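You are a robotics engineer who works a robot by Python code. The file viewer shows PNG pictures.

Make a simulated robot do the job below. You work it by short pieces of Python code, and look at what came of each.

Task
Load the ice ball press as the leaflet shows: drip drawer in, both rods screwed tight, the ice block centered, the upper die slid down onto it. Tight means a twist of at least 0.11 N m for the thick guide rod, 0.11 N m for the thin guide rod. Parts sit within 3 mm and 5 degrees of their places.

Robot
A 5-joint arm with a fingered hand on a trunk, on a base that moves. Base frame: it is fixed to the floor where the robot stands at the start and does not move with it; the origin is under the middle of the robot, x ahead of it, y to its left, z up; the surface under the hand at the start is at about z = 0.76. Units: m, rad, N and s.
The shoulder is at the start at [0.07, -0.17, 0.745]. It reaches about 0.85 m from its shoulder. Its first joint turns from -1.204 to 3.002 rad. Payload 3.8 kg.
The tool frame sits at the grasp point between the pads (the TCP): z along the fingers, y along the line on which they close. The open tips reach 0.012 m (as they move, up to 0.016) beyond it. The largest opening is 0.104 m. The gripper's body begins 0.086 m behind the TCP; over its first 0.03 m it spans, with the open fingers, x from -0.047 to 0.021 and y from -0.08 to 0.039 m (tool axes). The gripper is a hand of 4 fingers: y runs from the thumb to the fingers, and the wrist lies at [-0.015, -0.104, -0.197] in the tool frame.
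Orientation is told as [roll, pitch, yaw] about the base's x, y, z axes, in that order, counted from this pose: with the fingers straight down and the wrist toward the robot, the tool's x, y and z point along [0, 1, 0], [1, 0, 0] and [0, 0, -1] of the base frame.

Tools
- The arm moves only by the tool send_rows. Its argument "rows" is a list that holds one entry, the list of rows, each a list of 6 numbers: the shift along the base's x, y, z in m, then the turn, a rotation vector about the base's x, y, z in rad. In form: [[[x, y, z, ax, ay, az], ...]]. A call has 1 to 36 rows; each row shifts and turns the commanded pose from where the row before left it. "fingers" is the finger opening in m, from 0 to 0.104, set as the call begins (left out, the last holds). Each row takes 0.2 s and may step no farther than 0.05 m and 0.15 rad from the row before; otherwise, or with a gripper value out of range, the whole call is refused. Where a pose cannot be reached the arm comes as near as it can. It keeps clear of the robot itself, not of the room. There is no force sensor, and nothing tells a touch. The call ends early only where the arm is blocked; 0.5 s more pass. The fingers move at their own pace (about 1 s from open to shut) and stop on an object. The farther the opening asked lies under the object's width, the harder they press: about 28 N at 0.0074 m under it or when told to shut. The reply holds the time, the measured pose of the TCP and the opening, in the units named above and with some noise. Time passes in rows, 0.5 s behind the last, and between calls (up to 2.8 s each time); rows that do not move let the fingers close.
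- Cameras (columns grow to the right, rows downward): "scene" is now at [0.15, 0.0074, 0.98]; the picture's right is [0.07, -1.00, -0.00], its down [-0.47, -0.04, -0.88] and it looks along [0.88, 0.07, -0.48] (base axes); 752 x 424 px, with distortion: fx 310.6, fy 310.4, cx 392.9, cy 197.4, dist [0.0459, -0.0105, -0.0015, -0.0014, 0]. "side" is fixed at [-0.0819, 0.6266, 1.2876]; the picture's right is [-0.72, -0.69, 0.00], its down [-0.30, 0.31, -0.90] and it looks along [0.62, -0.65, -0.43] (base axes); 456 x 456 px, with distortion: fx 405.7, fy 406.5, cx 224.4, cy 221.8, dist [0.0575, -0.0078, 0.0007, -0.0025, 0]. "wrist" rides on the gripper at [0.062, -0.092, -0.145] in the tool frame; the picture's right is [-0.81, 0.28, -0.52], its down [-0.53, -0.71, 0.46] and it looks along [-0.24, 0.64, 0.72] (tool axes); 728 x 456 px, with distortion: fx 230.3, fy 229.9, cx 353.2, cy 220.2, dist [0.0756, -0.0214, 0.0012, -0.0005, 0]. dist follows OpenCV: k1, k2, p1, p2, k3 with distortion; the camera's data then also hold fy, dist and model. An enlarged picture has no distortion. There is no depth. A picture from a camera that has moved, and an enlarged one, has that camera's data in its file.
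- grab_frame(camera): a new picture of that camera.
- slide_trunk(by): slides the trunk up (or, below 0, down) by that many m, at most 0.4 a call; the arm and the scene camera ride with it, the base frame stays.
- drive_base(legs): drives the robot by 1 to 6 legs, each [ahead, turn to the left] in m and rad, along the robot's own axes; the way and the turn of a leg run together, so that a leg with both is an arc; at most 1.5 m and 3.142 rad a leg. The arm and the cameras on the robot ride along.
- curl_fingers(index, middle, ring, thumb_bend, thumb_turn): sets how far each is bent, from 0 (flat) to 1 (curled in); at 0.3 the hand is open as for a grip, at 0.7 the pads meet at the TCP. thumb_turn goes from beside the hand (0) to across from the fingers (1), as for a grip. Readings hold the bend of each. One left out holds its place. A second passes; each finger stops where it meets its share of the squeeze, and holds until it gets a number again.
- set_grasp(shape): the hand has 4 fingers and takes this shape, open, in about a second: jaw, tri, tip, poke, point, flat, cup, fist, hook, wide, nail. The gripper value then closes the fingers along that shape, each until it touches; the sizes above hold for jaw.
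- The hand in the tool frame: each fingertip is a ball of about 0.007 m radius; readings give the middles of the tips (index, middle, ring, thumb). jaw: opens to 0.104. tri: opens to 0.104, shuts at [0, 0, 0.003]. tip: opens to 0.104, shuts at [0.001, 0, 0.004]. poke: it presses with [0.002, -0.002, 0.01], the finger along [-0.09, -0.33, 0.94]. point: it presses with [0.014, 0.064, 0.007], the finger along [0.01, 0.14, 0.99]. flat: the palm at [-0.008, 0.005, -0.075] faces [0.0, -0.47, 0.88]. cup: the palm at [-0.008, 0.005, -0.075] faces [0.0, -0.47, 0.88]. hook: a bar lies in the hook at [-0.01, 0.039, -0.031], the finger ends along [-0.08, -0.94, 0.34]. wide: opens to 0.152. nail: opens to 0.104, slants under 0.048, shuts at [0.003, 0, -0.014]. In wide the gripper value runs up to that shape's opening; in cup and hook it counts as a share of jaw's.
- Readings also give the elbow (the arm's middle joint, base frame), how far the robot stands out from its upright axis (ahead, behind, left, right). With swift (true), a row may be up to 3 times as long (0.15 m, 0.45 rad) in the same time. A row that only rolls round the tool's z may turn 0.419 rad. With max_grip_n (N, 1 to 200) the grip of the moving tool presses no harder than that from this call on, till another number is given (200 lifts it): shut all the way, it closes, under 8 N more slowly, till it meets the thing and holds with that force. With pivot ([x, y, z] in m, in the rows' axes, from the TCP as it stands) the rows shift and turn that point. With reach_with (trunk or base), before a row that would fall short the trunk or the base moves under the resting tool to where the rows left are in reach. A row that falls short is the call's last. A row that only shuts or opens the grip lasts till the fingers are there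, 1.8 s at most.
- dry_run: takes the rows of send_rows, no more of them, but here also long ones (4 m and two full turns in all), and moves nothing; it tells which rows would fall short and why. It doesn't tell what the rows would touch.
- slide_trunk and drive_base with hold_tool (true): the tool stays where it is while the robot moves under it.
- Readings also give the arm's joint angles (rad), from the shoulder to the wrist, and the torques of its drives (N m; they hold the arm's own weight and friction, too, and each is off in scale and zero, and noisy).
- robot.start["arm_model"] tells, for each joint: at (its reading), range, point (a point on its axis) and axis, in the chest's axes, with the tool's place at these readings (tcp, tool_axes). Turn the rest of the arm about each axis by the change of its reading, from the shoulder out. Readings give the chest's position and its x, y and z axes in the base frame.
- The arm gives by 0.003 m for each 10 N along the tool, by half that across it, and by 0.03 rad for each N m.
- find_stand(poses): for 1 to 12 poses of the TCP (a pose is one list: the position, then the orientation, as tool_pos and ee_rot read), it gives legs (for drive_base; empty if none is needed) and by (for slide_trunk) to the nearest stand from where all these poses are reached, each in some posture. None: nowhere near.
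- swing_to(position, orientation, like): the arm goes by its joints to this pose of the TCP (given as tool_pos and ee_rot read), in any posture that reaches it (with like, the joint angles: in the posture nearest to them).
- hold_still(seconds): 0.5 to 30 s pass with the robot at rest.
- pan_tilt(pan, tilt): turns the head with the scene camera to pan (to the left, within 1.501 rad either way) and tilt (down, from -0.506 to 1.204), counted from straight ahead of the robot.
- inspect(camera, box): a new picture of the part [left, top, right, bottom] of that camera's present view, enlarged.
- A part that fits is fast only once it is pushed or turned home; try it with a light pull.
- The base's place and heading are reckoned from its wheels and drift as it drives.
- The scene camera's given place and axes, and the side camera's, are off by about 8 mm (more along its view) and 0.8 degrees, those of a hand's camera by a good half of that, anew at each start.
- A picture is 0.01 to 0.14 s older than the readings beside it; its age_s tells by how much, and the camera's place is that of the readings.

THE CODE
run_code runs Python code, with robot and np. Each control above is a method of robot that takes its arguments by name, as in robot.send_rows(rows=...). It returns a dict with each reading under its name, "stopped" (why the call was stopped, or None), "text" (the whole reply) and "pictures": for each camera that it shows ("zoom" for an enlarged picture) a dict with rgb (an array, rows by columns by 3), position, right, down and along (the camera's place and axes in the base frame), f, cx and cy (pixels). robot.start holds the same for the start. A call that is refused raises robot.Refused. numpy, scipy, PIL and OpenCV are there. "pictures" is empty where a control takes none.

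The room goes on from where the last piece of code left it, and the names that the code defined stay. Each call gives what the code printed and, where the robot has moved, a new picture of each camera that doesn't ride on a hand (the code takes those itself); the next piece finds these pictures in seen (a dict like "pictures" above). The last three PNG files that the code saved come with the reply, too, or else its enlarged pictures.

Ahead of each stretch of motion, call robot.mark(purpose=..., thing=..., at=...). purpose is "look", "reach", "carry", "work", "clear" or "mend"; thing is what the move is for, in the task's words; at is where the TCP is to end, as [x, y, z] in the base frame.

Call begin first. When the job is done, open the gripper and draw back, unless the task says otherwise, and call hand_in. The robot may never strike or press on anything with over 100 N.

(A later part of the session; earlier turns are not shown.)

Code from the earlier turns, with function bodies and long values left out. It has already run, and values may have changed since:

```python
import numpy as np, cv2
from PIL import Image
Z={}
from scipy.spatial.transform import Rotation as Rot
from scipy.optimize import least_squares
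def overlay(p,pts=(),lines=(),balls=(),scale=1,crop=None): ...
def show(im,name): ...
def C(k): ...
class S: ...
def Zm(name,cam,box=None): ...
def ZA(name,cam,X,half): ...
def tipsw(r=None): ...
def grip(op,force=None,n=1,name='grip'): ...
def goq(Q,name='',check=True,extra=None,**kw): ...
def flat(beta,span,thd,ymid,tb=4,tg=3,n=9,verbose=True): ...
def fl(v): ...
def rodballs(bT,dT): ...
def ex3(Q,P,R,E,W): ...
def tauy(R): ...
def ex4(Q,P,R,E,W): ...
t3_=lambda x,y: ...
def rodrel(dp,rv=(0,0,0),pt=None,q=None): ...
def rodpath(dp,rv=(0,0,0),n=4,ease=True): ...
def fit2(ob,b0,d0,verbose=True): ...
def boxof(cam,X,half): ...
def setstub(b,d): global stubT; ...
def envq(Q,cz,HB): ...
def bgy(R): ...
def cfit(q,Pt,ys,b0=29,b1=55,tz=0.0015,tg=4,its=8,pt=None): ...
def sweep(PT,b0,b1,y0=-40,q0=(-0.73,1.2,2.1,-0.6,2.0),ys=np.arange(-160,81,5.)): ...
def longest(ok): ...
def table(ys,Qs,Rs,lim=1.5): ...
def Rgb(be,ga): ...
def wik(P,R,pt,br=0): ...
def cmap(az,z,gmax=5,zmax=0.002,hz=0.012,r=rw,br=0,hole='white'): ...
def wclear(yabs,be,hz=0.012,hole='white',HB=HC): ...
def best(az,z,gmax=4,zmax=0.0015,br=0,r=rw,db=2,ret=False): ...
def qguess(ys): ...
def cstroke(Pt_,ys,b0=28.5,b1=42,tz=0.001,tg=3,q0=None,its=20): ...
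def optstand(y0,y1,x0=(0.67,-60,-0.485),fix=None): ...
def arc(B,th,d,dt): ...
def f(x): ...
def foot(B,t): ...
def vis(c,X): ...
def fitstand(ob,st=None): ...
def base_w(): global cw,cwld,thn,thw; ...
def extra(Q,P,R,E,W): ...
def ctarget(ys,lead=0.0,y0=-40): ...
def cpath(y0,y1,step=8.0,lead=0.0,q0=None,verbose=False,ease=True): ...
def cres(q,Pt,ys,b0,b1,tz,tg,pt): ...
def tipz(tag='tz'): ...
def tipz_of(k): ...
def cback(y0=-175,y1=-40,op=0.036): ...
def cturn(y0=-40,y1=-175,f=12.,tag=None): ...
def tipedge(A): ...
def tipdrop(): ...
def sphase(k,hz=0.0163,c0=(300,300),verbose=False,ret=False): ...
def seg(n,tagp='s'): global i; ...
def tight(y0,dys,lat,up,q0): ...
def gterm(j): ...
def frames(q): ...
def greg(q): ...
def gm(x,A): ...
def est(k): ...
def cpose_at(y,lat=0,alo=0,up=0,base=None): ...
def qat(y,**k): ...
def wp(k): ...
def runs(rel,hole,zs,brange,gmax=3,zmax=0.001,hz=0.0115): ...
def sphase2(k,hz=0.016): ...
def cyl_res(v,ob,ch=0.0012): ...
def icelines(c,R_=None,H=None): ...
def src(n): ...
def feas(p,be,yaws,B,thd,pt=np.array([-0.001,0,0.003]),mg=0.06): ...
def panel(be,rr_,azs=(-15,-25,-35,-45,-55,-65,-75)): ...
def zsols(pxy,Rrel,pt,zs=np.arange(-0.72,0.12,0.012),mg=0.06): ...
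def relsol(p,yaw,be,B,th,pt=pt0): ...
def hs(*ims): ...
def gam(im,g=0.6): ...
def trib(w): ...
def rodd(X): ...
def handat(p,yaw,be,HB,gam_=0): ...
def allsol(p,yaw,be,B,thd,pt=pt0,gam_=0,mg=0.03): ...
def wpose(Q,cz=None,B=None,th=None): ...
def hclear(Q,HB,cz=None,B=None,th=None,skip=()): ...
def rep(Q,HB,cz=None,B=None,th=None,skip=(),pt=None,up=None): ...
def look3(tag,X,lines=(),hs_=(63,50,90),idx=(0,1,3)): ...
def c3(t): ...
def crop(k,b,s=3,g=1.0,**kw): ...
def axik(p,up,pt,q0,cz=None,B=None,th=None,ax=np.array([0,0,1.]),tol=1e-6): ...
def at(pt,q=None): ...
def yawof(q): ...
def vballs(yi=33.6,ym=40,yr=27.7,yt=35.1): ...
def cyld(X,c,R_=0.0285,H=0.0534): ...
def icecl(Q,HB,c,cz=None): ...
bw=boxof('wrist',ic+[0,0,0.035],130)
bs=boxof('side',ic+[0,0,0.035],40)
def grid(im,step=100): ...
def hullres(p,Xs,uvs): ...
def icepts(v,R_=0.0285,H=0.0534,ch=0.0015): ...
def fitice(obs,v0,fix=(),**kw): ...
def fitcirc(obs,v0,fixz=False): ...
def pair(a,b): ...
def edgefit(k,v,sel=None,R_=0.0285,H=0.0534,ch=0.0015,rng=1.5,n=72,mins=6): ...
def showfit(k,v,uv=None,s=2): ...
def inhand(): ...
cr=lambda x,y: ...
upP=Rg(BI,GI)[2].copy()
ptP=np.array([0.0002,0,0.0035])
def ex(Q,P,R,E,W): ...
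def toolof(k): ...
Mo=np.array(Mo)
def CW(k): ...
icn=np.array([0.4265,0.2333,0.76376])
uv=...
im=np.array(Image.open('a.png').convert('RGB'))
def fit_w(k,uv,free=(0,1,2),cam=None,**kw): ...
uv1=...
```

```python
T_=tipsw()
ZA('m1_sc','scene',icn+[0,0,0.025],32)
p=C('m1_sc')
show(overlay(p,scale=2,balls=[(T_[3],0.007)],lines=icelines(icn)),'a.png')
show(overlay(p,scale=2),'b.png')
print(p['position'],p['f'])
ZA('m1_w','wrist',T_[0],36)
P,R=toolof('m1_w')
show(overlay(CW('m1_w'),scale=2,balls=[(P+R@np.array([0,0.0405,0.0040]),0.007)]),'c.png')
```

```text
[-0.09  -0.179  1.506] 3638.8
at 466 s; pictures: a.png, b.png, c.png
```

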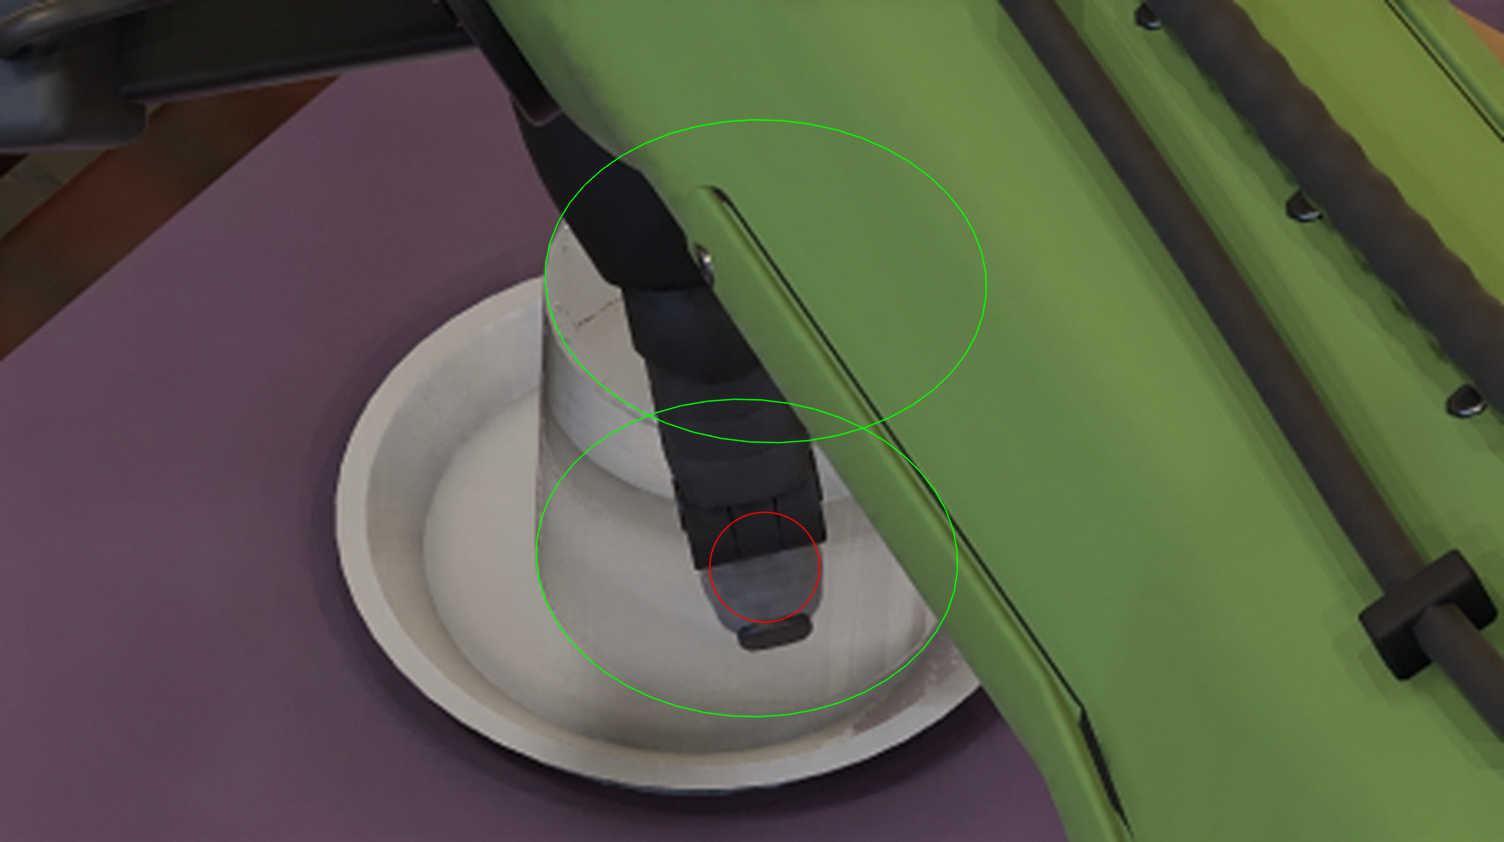

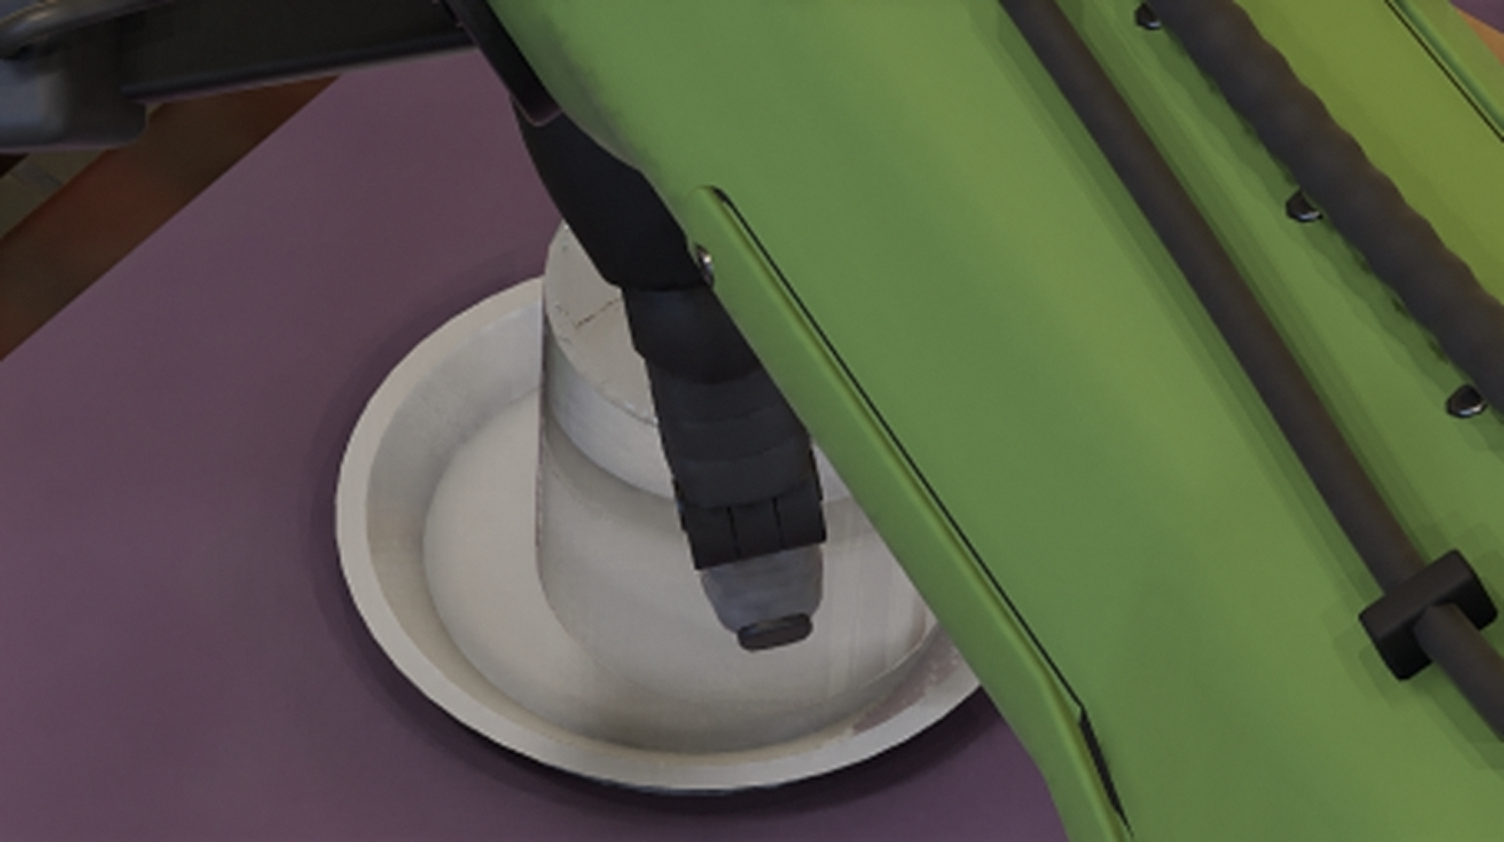

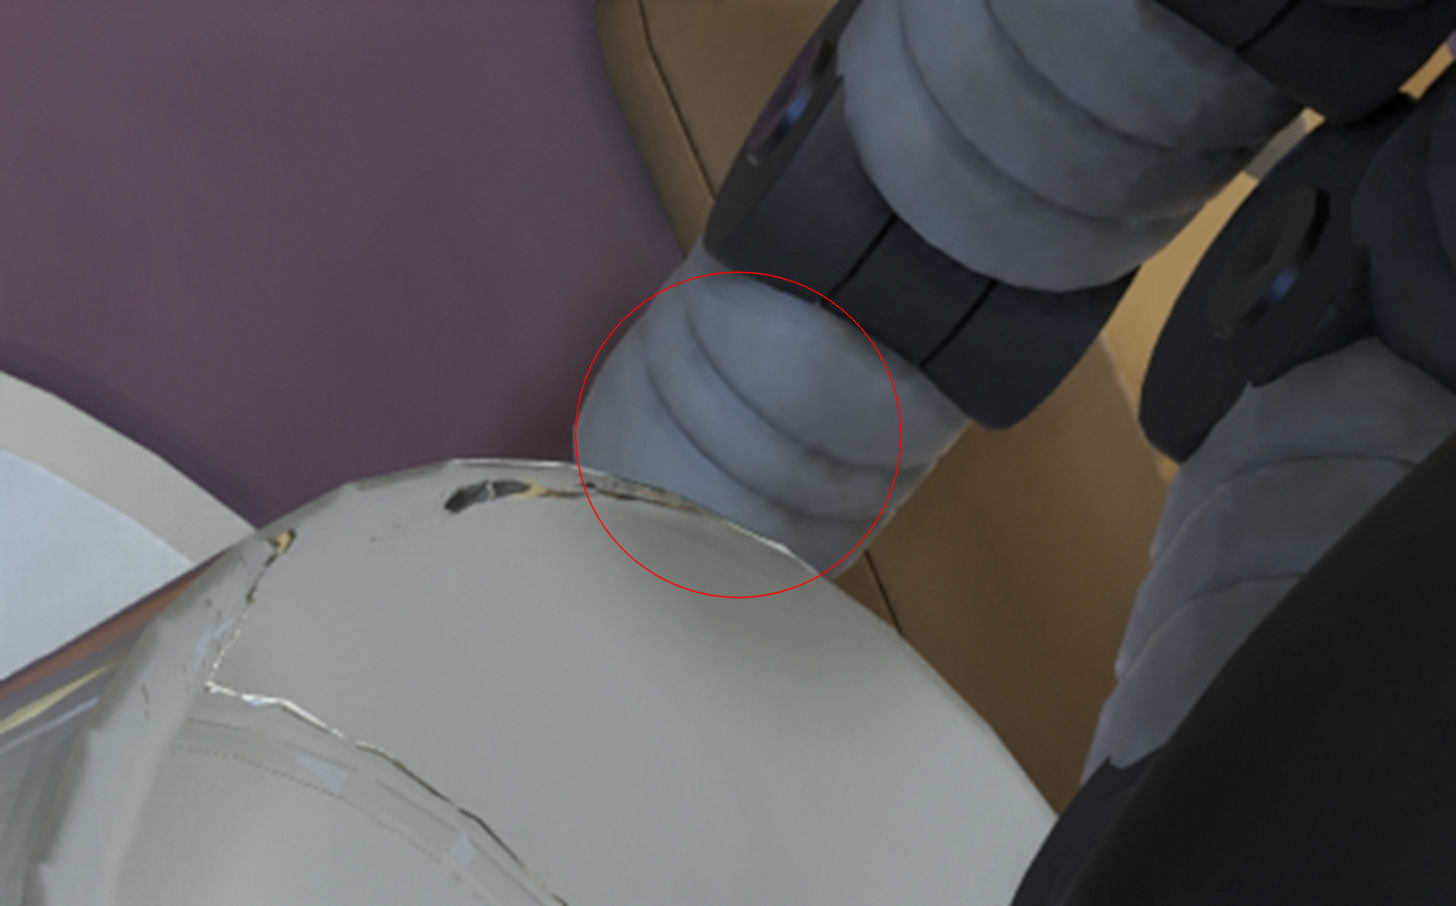

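```python
p0=at(ptP,S.q);print(p0,yawof(S.q))
yw=np.radians(43.2);ey=np.array([np.cos(yw),np.sin(yw),0]);ex=np.array([-np.sin(yw),np.cos(yw),0])
P,R=toolof('m0_w');print(R[:,0],ex,R[:,1],ey)
p1=p0-0.0011*ex-0.0008*ey
q1=axik(p1,upP,ptP,S.q);print(np.degrees(q1-S.q))
Zm('a_sd','side',bs);Zm('a_w','wrist',bw)
robot.mark(purpose='reach',thing='ice block',at=[float(x) for x in np.array(S.r['tool_pos'])+(p1-p0)])
goq(np.array([S.q,q1]),'centre pinch')
pair('a','m2')
ZA('m2_w2','wrist',icn+[0,0,0.03],90)
show(overlay(C('m2_w2'),scale=2),'c.png')
```

```text
[0.428 0.233 0.806] 43.19803773656735
[-0.677  0.723 -0.139] [-0.685  0.729  0.   ] [0.729 0.685 0.016] [0.729 0.685 0.   ]
[-0.306  0.087  0.445 -0.268  0.307]
t 466.7 tcp [0.418 0.24  0.807] rpy [-8.  -0.9 44.4] open 0.068 | cz 1.3174 (1.3165) th 85.97 | meas-cmd [ 0.9  3.8 -2.7] [-0.1   0.16  0.24] dq [ 0.017 -0.002 -0.025  0.011 -0.014] tau [11.87  8.58  4.    0.55  0.15]
at 467 s; pictures: scene, side, a.png, b.png, c.png
```

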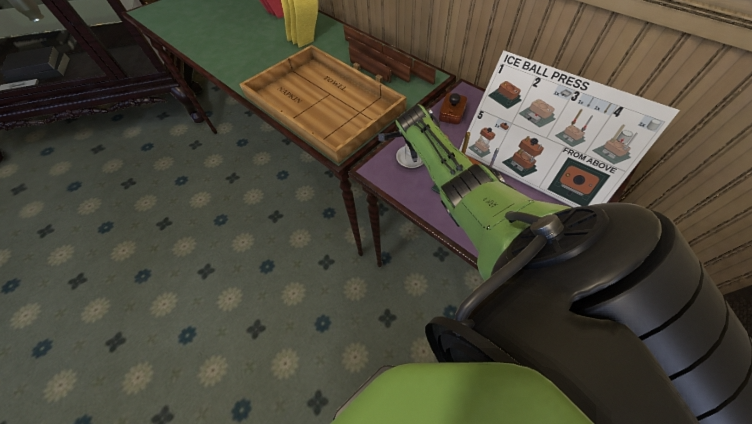

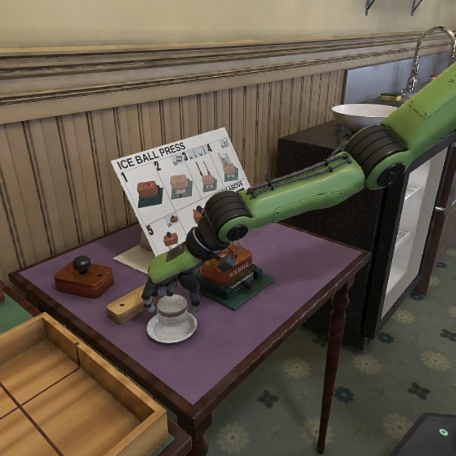

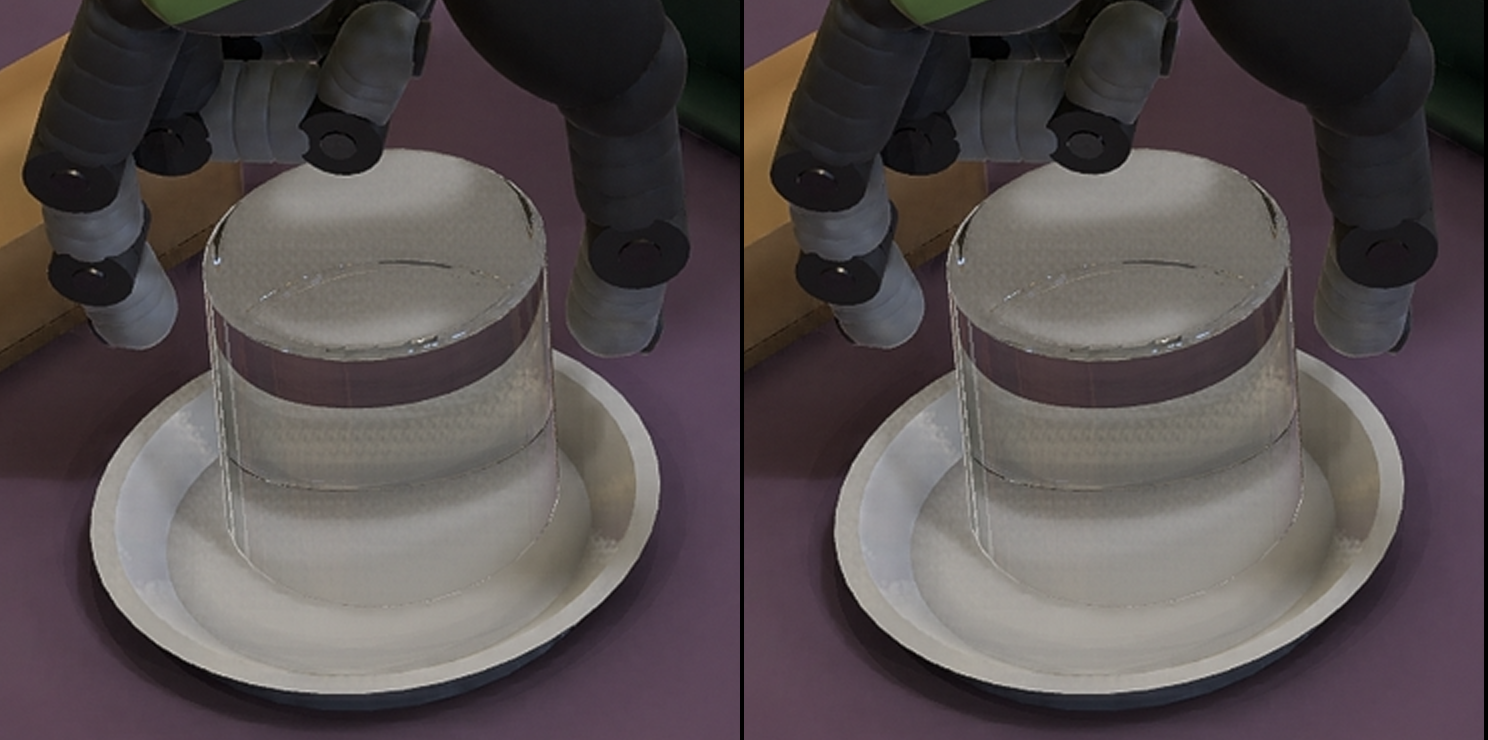

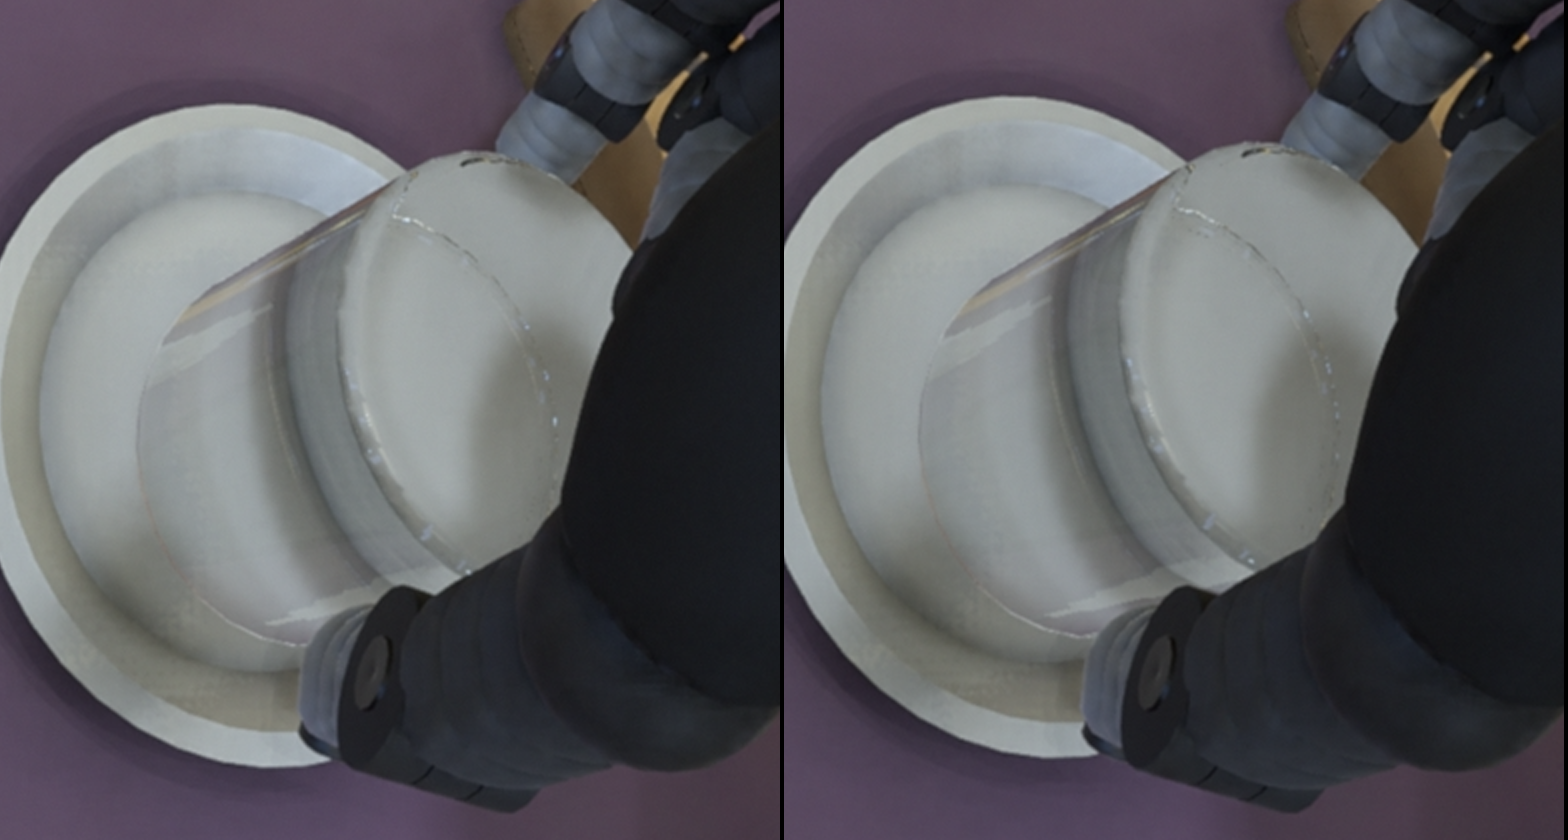

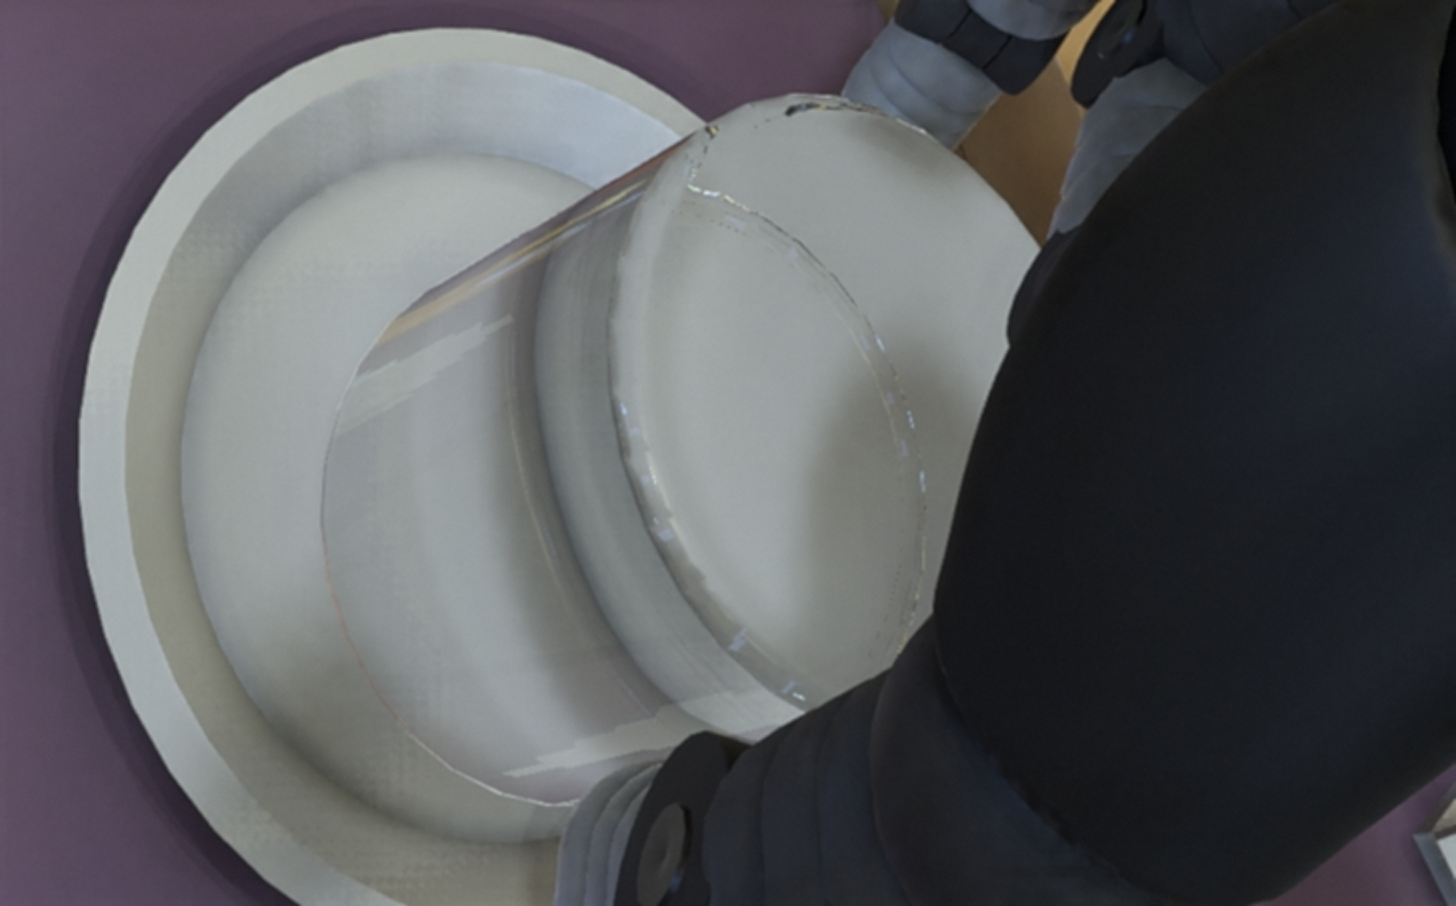

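```python
uv2=np.array([(690,138),(610,183),(530,229),(450,276),(408,306),(368,358),(336,430),(323,510),(330,590),(358,668),(410,737),(480,786),(545,803),(750,104),(800,93),(850,100),(925,130),(990,187),(1032,238)])/2
show(overlay(C('m2_w2'),scale=2),'a.png')
im=np.array(Image.open('a.png').convert('RGB'))
for u in uv2*2: cv2.circle(im,(int(u[0]),int(u[1])),2,(255,0,0),-1)
Image.fromarray(im).save('a.png')
def fit_t(k,uv,up=np.array([-0.139,0.016,-0.99]),zfix=None):
    """ice axis in tool coordinates from a wrist picture"""
    p=CW(k);P,R=toolof(k);up=up/np.linalg.norm(up);Ra=Rot.align_vectors([R@up],[[0,0,1.]])[0].as_matrix()
    X0=(icepts([0,0,0,0,0])-[0,0,0.0415])@Ra.T
    def f(x):
        c=np.array([x[0],x[1],x[2] if zfix is None else zfix*1e3])*1e-3
        return hullres(p,X0+P+R@c,uv)
    n=3 if zfix is None else 2
    s=least_squares(f,np.array([0,0,4.])[:n],jac=lambda x:np.stack([(f(x+d)-f(x-d))/0.2 for d in np.eye(n)*0.1],1))
    print(k,'axis pt in tool',s.x.round(2),'rms %.2f'%s.fun.std());return s.x
# the zoomed pictures are virtual cameras: keep their own axes
for k,u in(('m0_w',uv),('m2_w2',uv2)):
    fit_t(k,u);fit_t(k,u,zfix=0.0037)
```

```text
m0_w axis pt in tool [-1.27 -1.12  3.3 ] rms 0.15
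m0_w axis pt in tool [-1.33 -0.92] rms 0.16
m2_w2 axis pt in tool [-0.54 -0.1   3.14] rms 0.19
m2_w2 axis pt in tool [-0.63  0.18] rms 0.20
at 467 s; pictures: a.png
```

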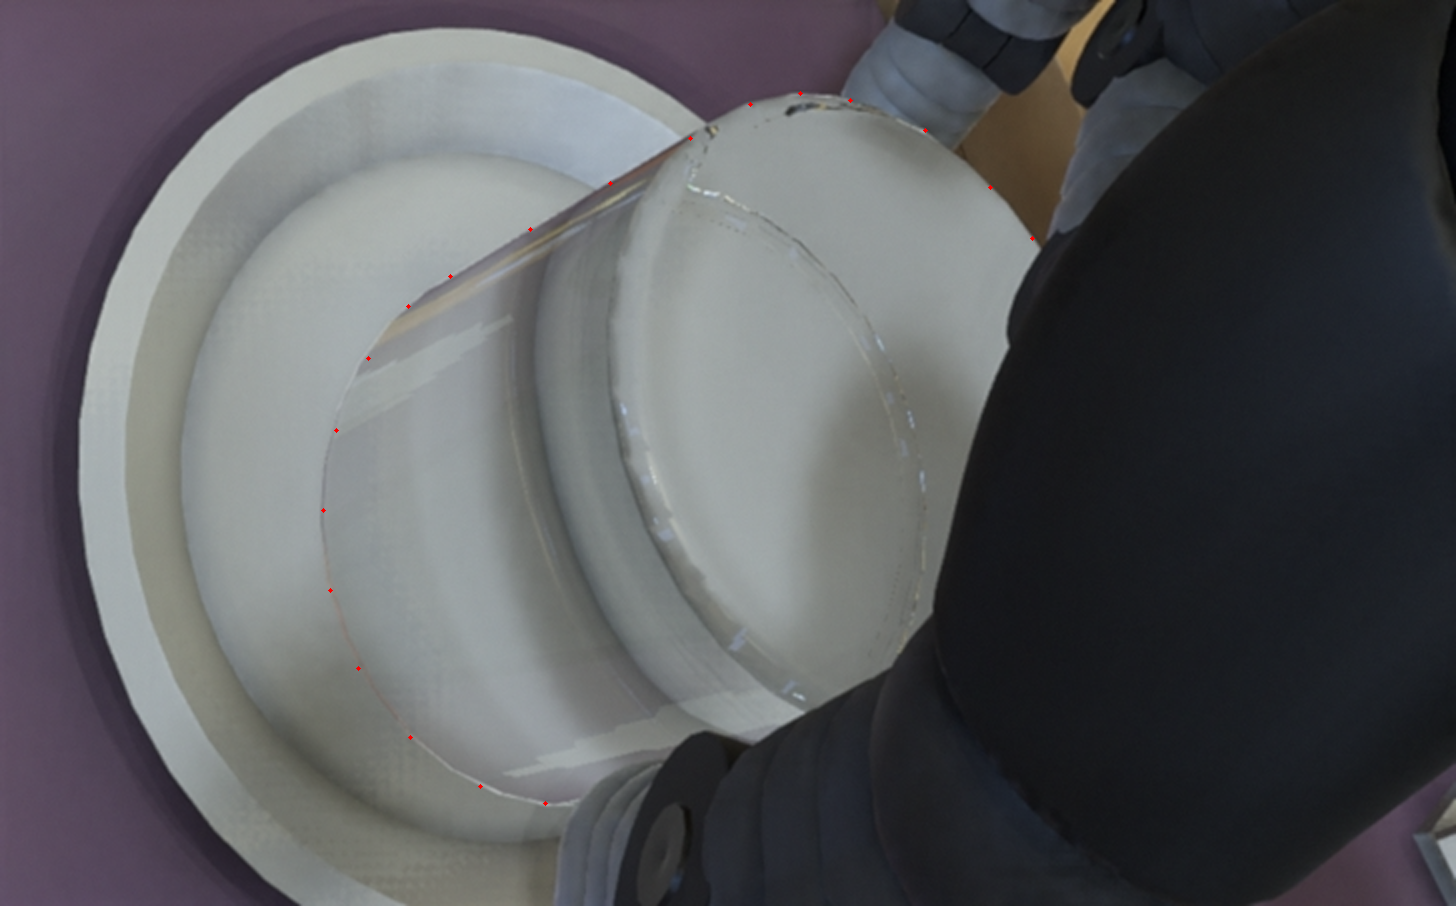

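```python
Zm('a_sd','side',bs);Zm('a_w','wrist',bw)
grip(0,14,n=1,name='pinch ice')
pair('a','m3');print(S.r['opening'])
```

```text
t 468.2 tcp [0.418 0.24  0.807] rpy [-8.  -1.  44.4] open 0.0499 | cz 1.3174 (1.3165) th 85.97 | meas-cmd [ 1.1  3.8 -2.7] [-0.06  0.12  0.24] dq [ 0.017 -0.002 -0.025  0.011 -0.012] tau [11.83  8.27  3.72  0.53  0.09]
   tips [[-0.0002, 0.0307, 0.0038], [-0.0092, -0.0036, -0.0528], [-0.0249, -0.0077, -0.0599], [0.0016, -0.035, 0.0033]] [0.52, 0.97, 0.98, 0.5, 1.0]
0.0499
at 468 s; pictures: scene, side, a.png, b.png
```

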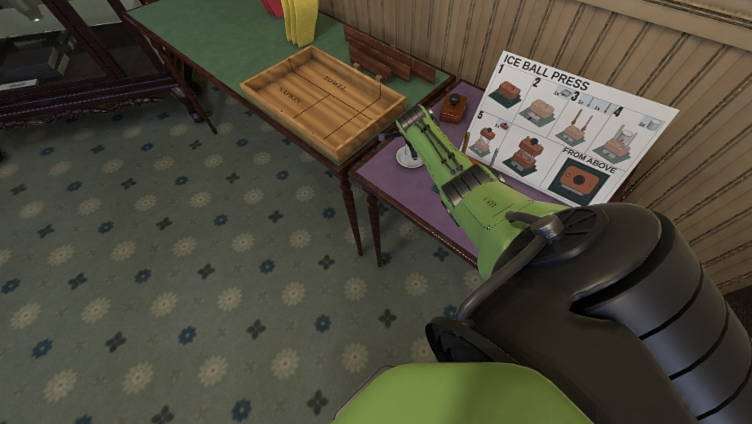

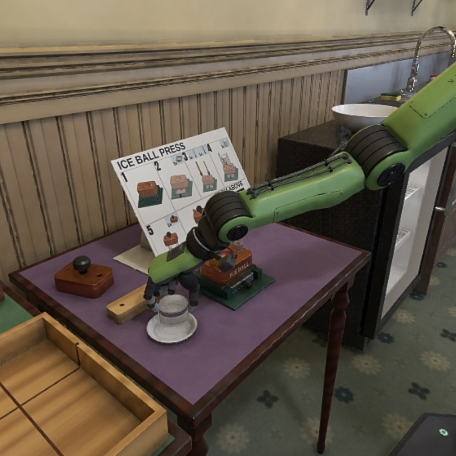

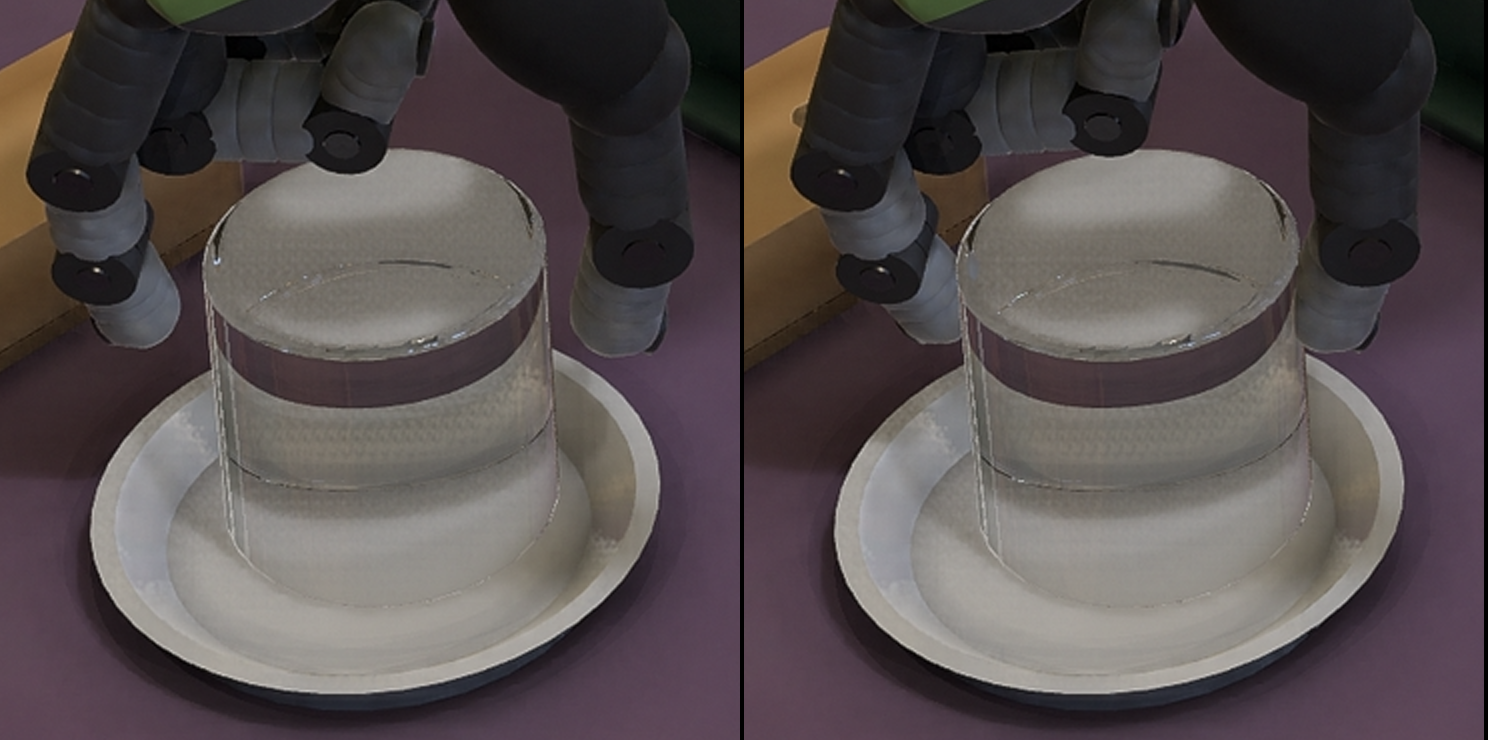

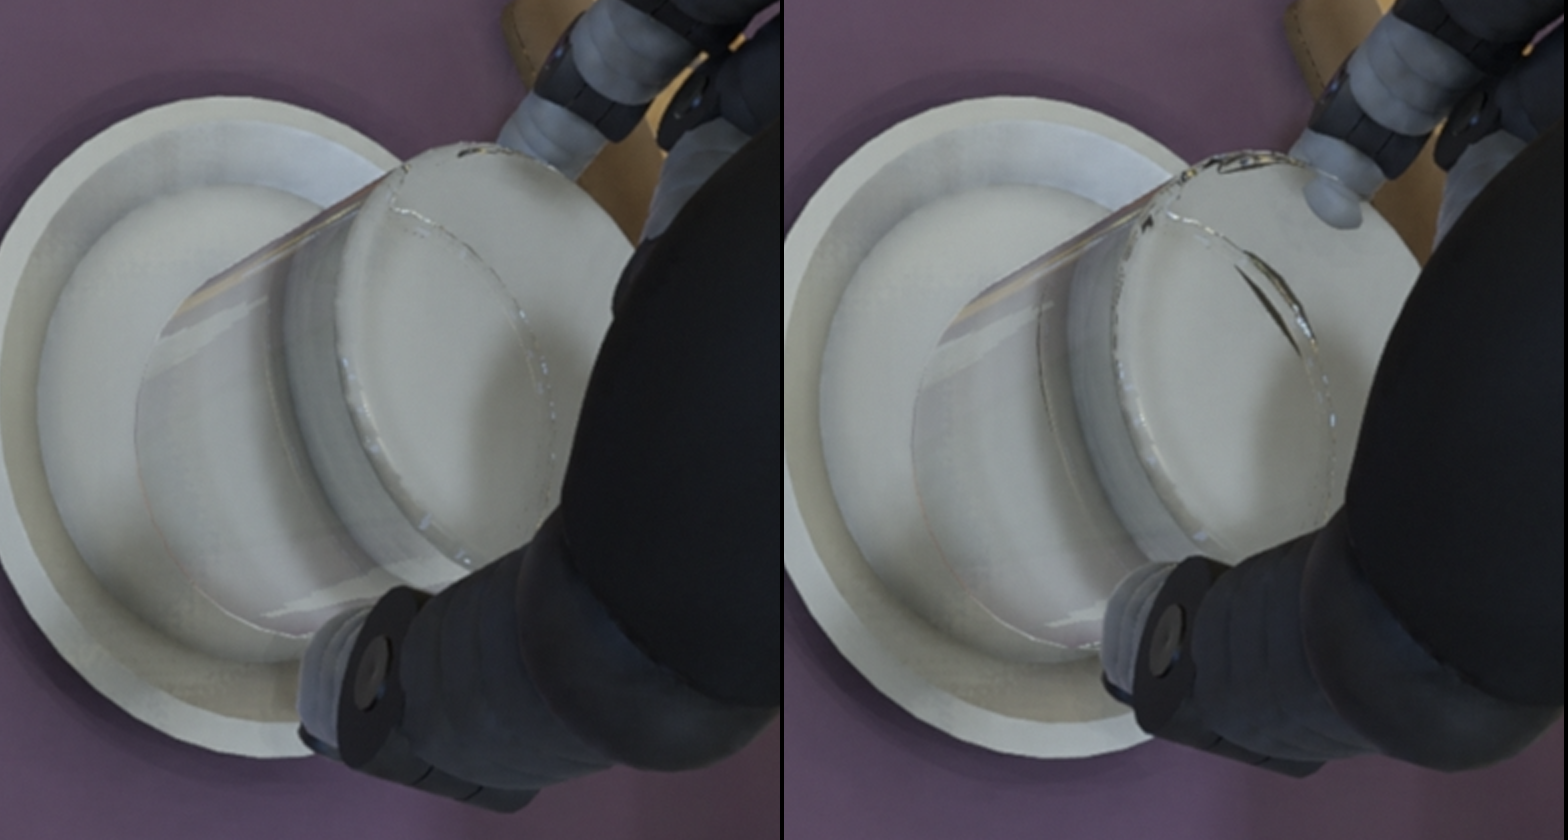

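```python
bw2=Z['m2_w2'].get('box') if 'box' in Z['m2_w2'] else None
print(Z['m2_w2'].keys())
ZA('m3_w2','wrist',icn+[0,0,0.03],90)
show(overlay(C('m3_w2'),scale=2),'a.png')
ZA('m3_sc','scene',icn+[0,0,0.025],32)
show(overlay(C('m3_sc'),scale=2,balls=[(tipsw()[3],0.007)],lines=icelines(icn)),'b.png')
```

```text
dict_keys(['position', 'right', 'down', 'along', 'f', 'cx', 'cy', 'age_s', 'rgb', 'cam', 'stand', 'reading', '_R'])
at 468 s; pictures: a.png, b.png
```

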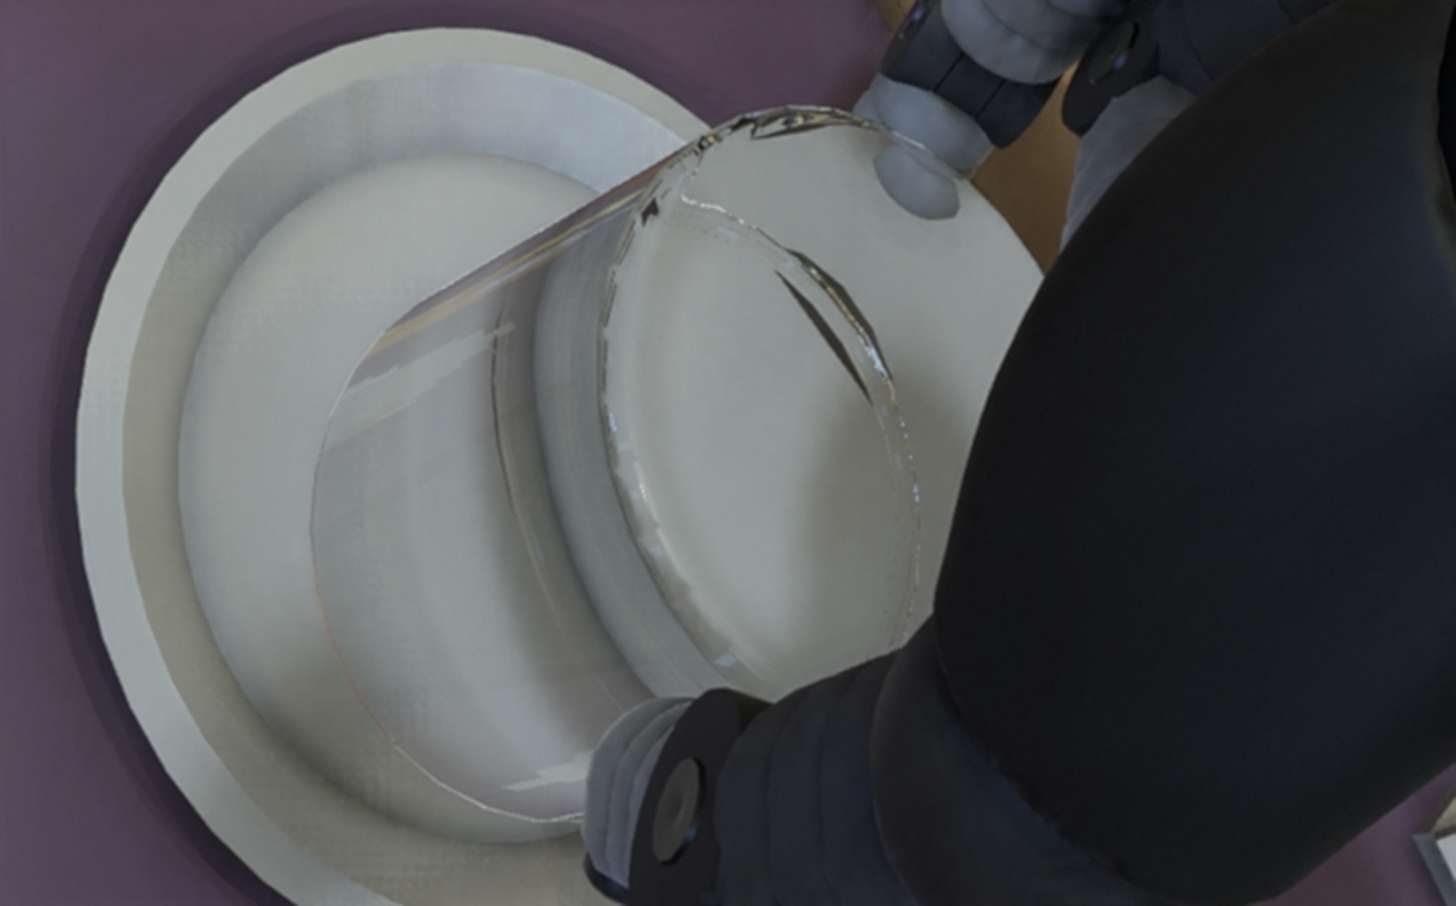

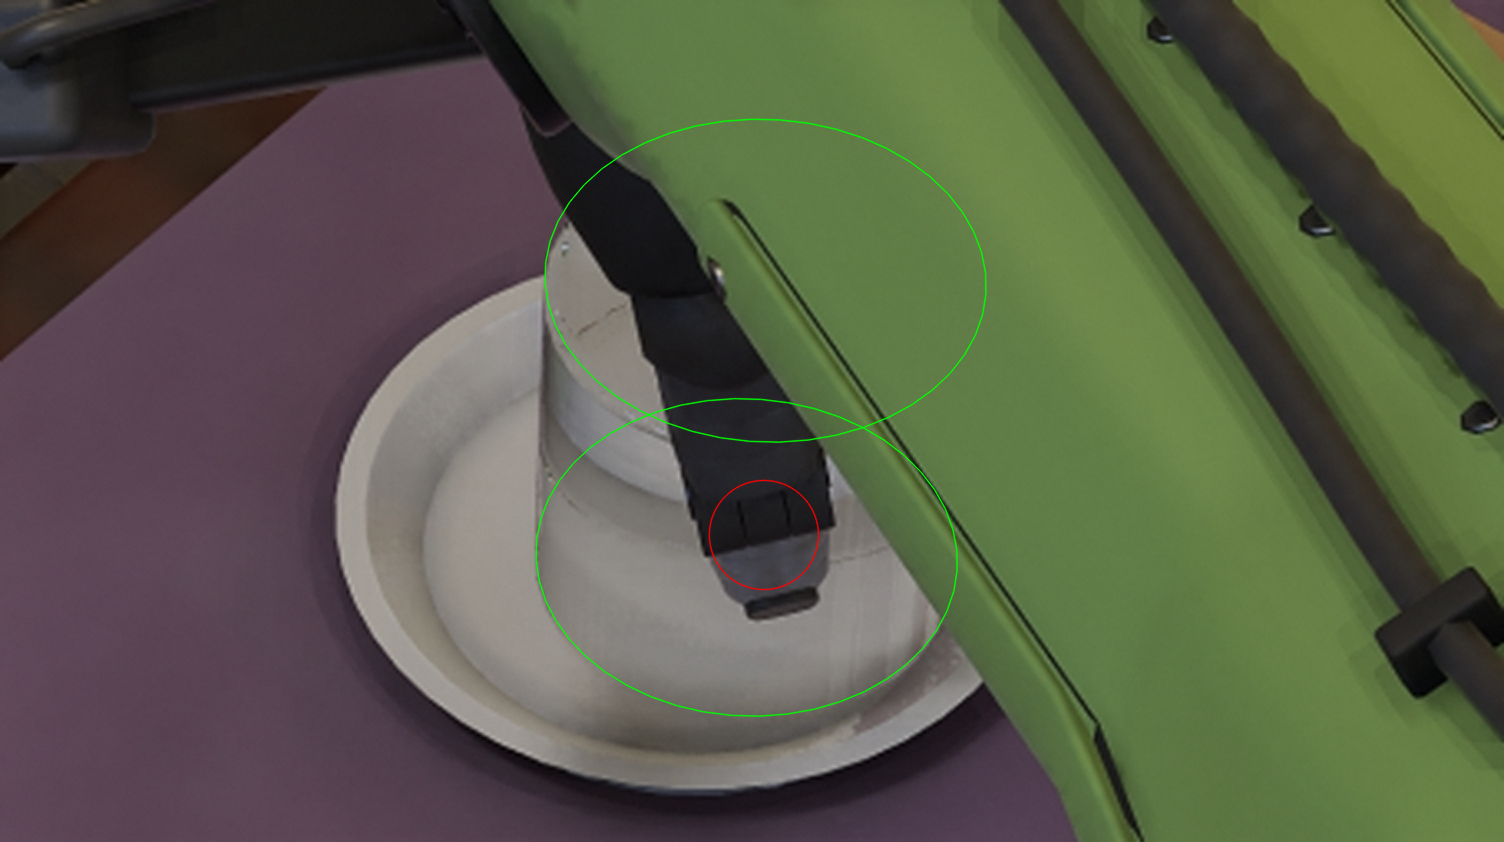

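```python
Zm('a_sd','side',bs);Zm('a_w','wrist',bw)
grip(0,22,n=1,name='pinch ice 22')
pair('a','m4');print(S.r['opening'])
```

```text
t 468.9 tcp [0.418 0.24  0.808] rpy [-8.  -0.9 44.4] open 0.047 | cz 1.3174 (1.3165) th 85.97 | meas-cmd [ 1.1  3.8 -2.6] [-0.1   0.16  0.24] dq [ 0.017 -0.002 -0.027  0.011 -0.014] tau [12.42  7.84  3.5   0.47  0.07]
   tips [[-0.0007, 0.0291, 0.0042], [-0.0089, -0.0029, -0.058], [-0.0246, -0.0053, -0.0648], [0.0016, -0.035, 0.0033]] [0.52, 1.0, 1.0, 0.52, 1.0]
0.047
at 469 s; pictures: scene, side, a.png, b.png
```

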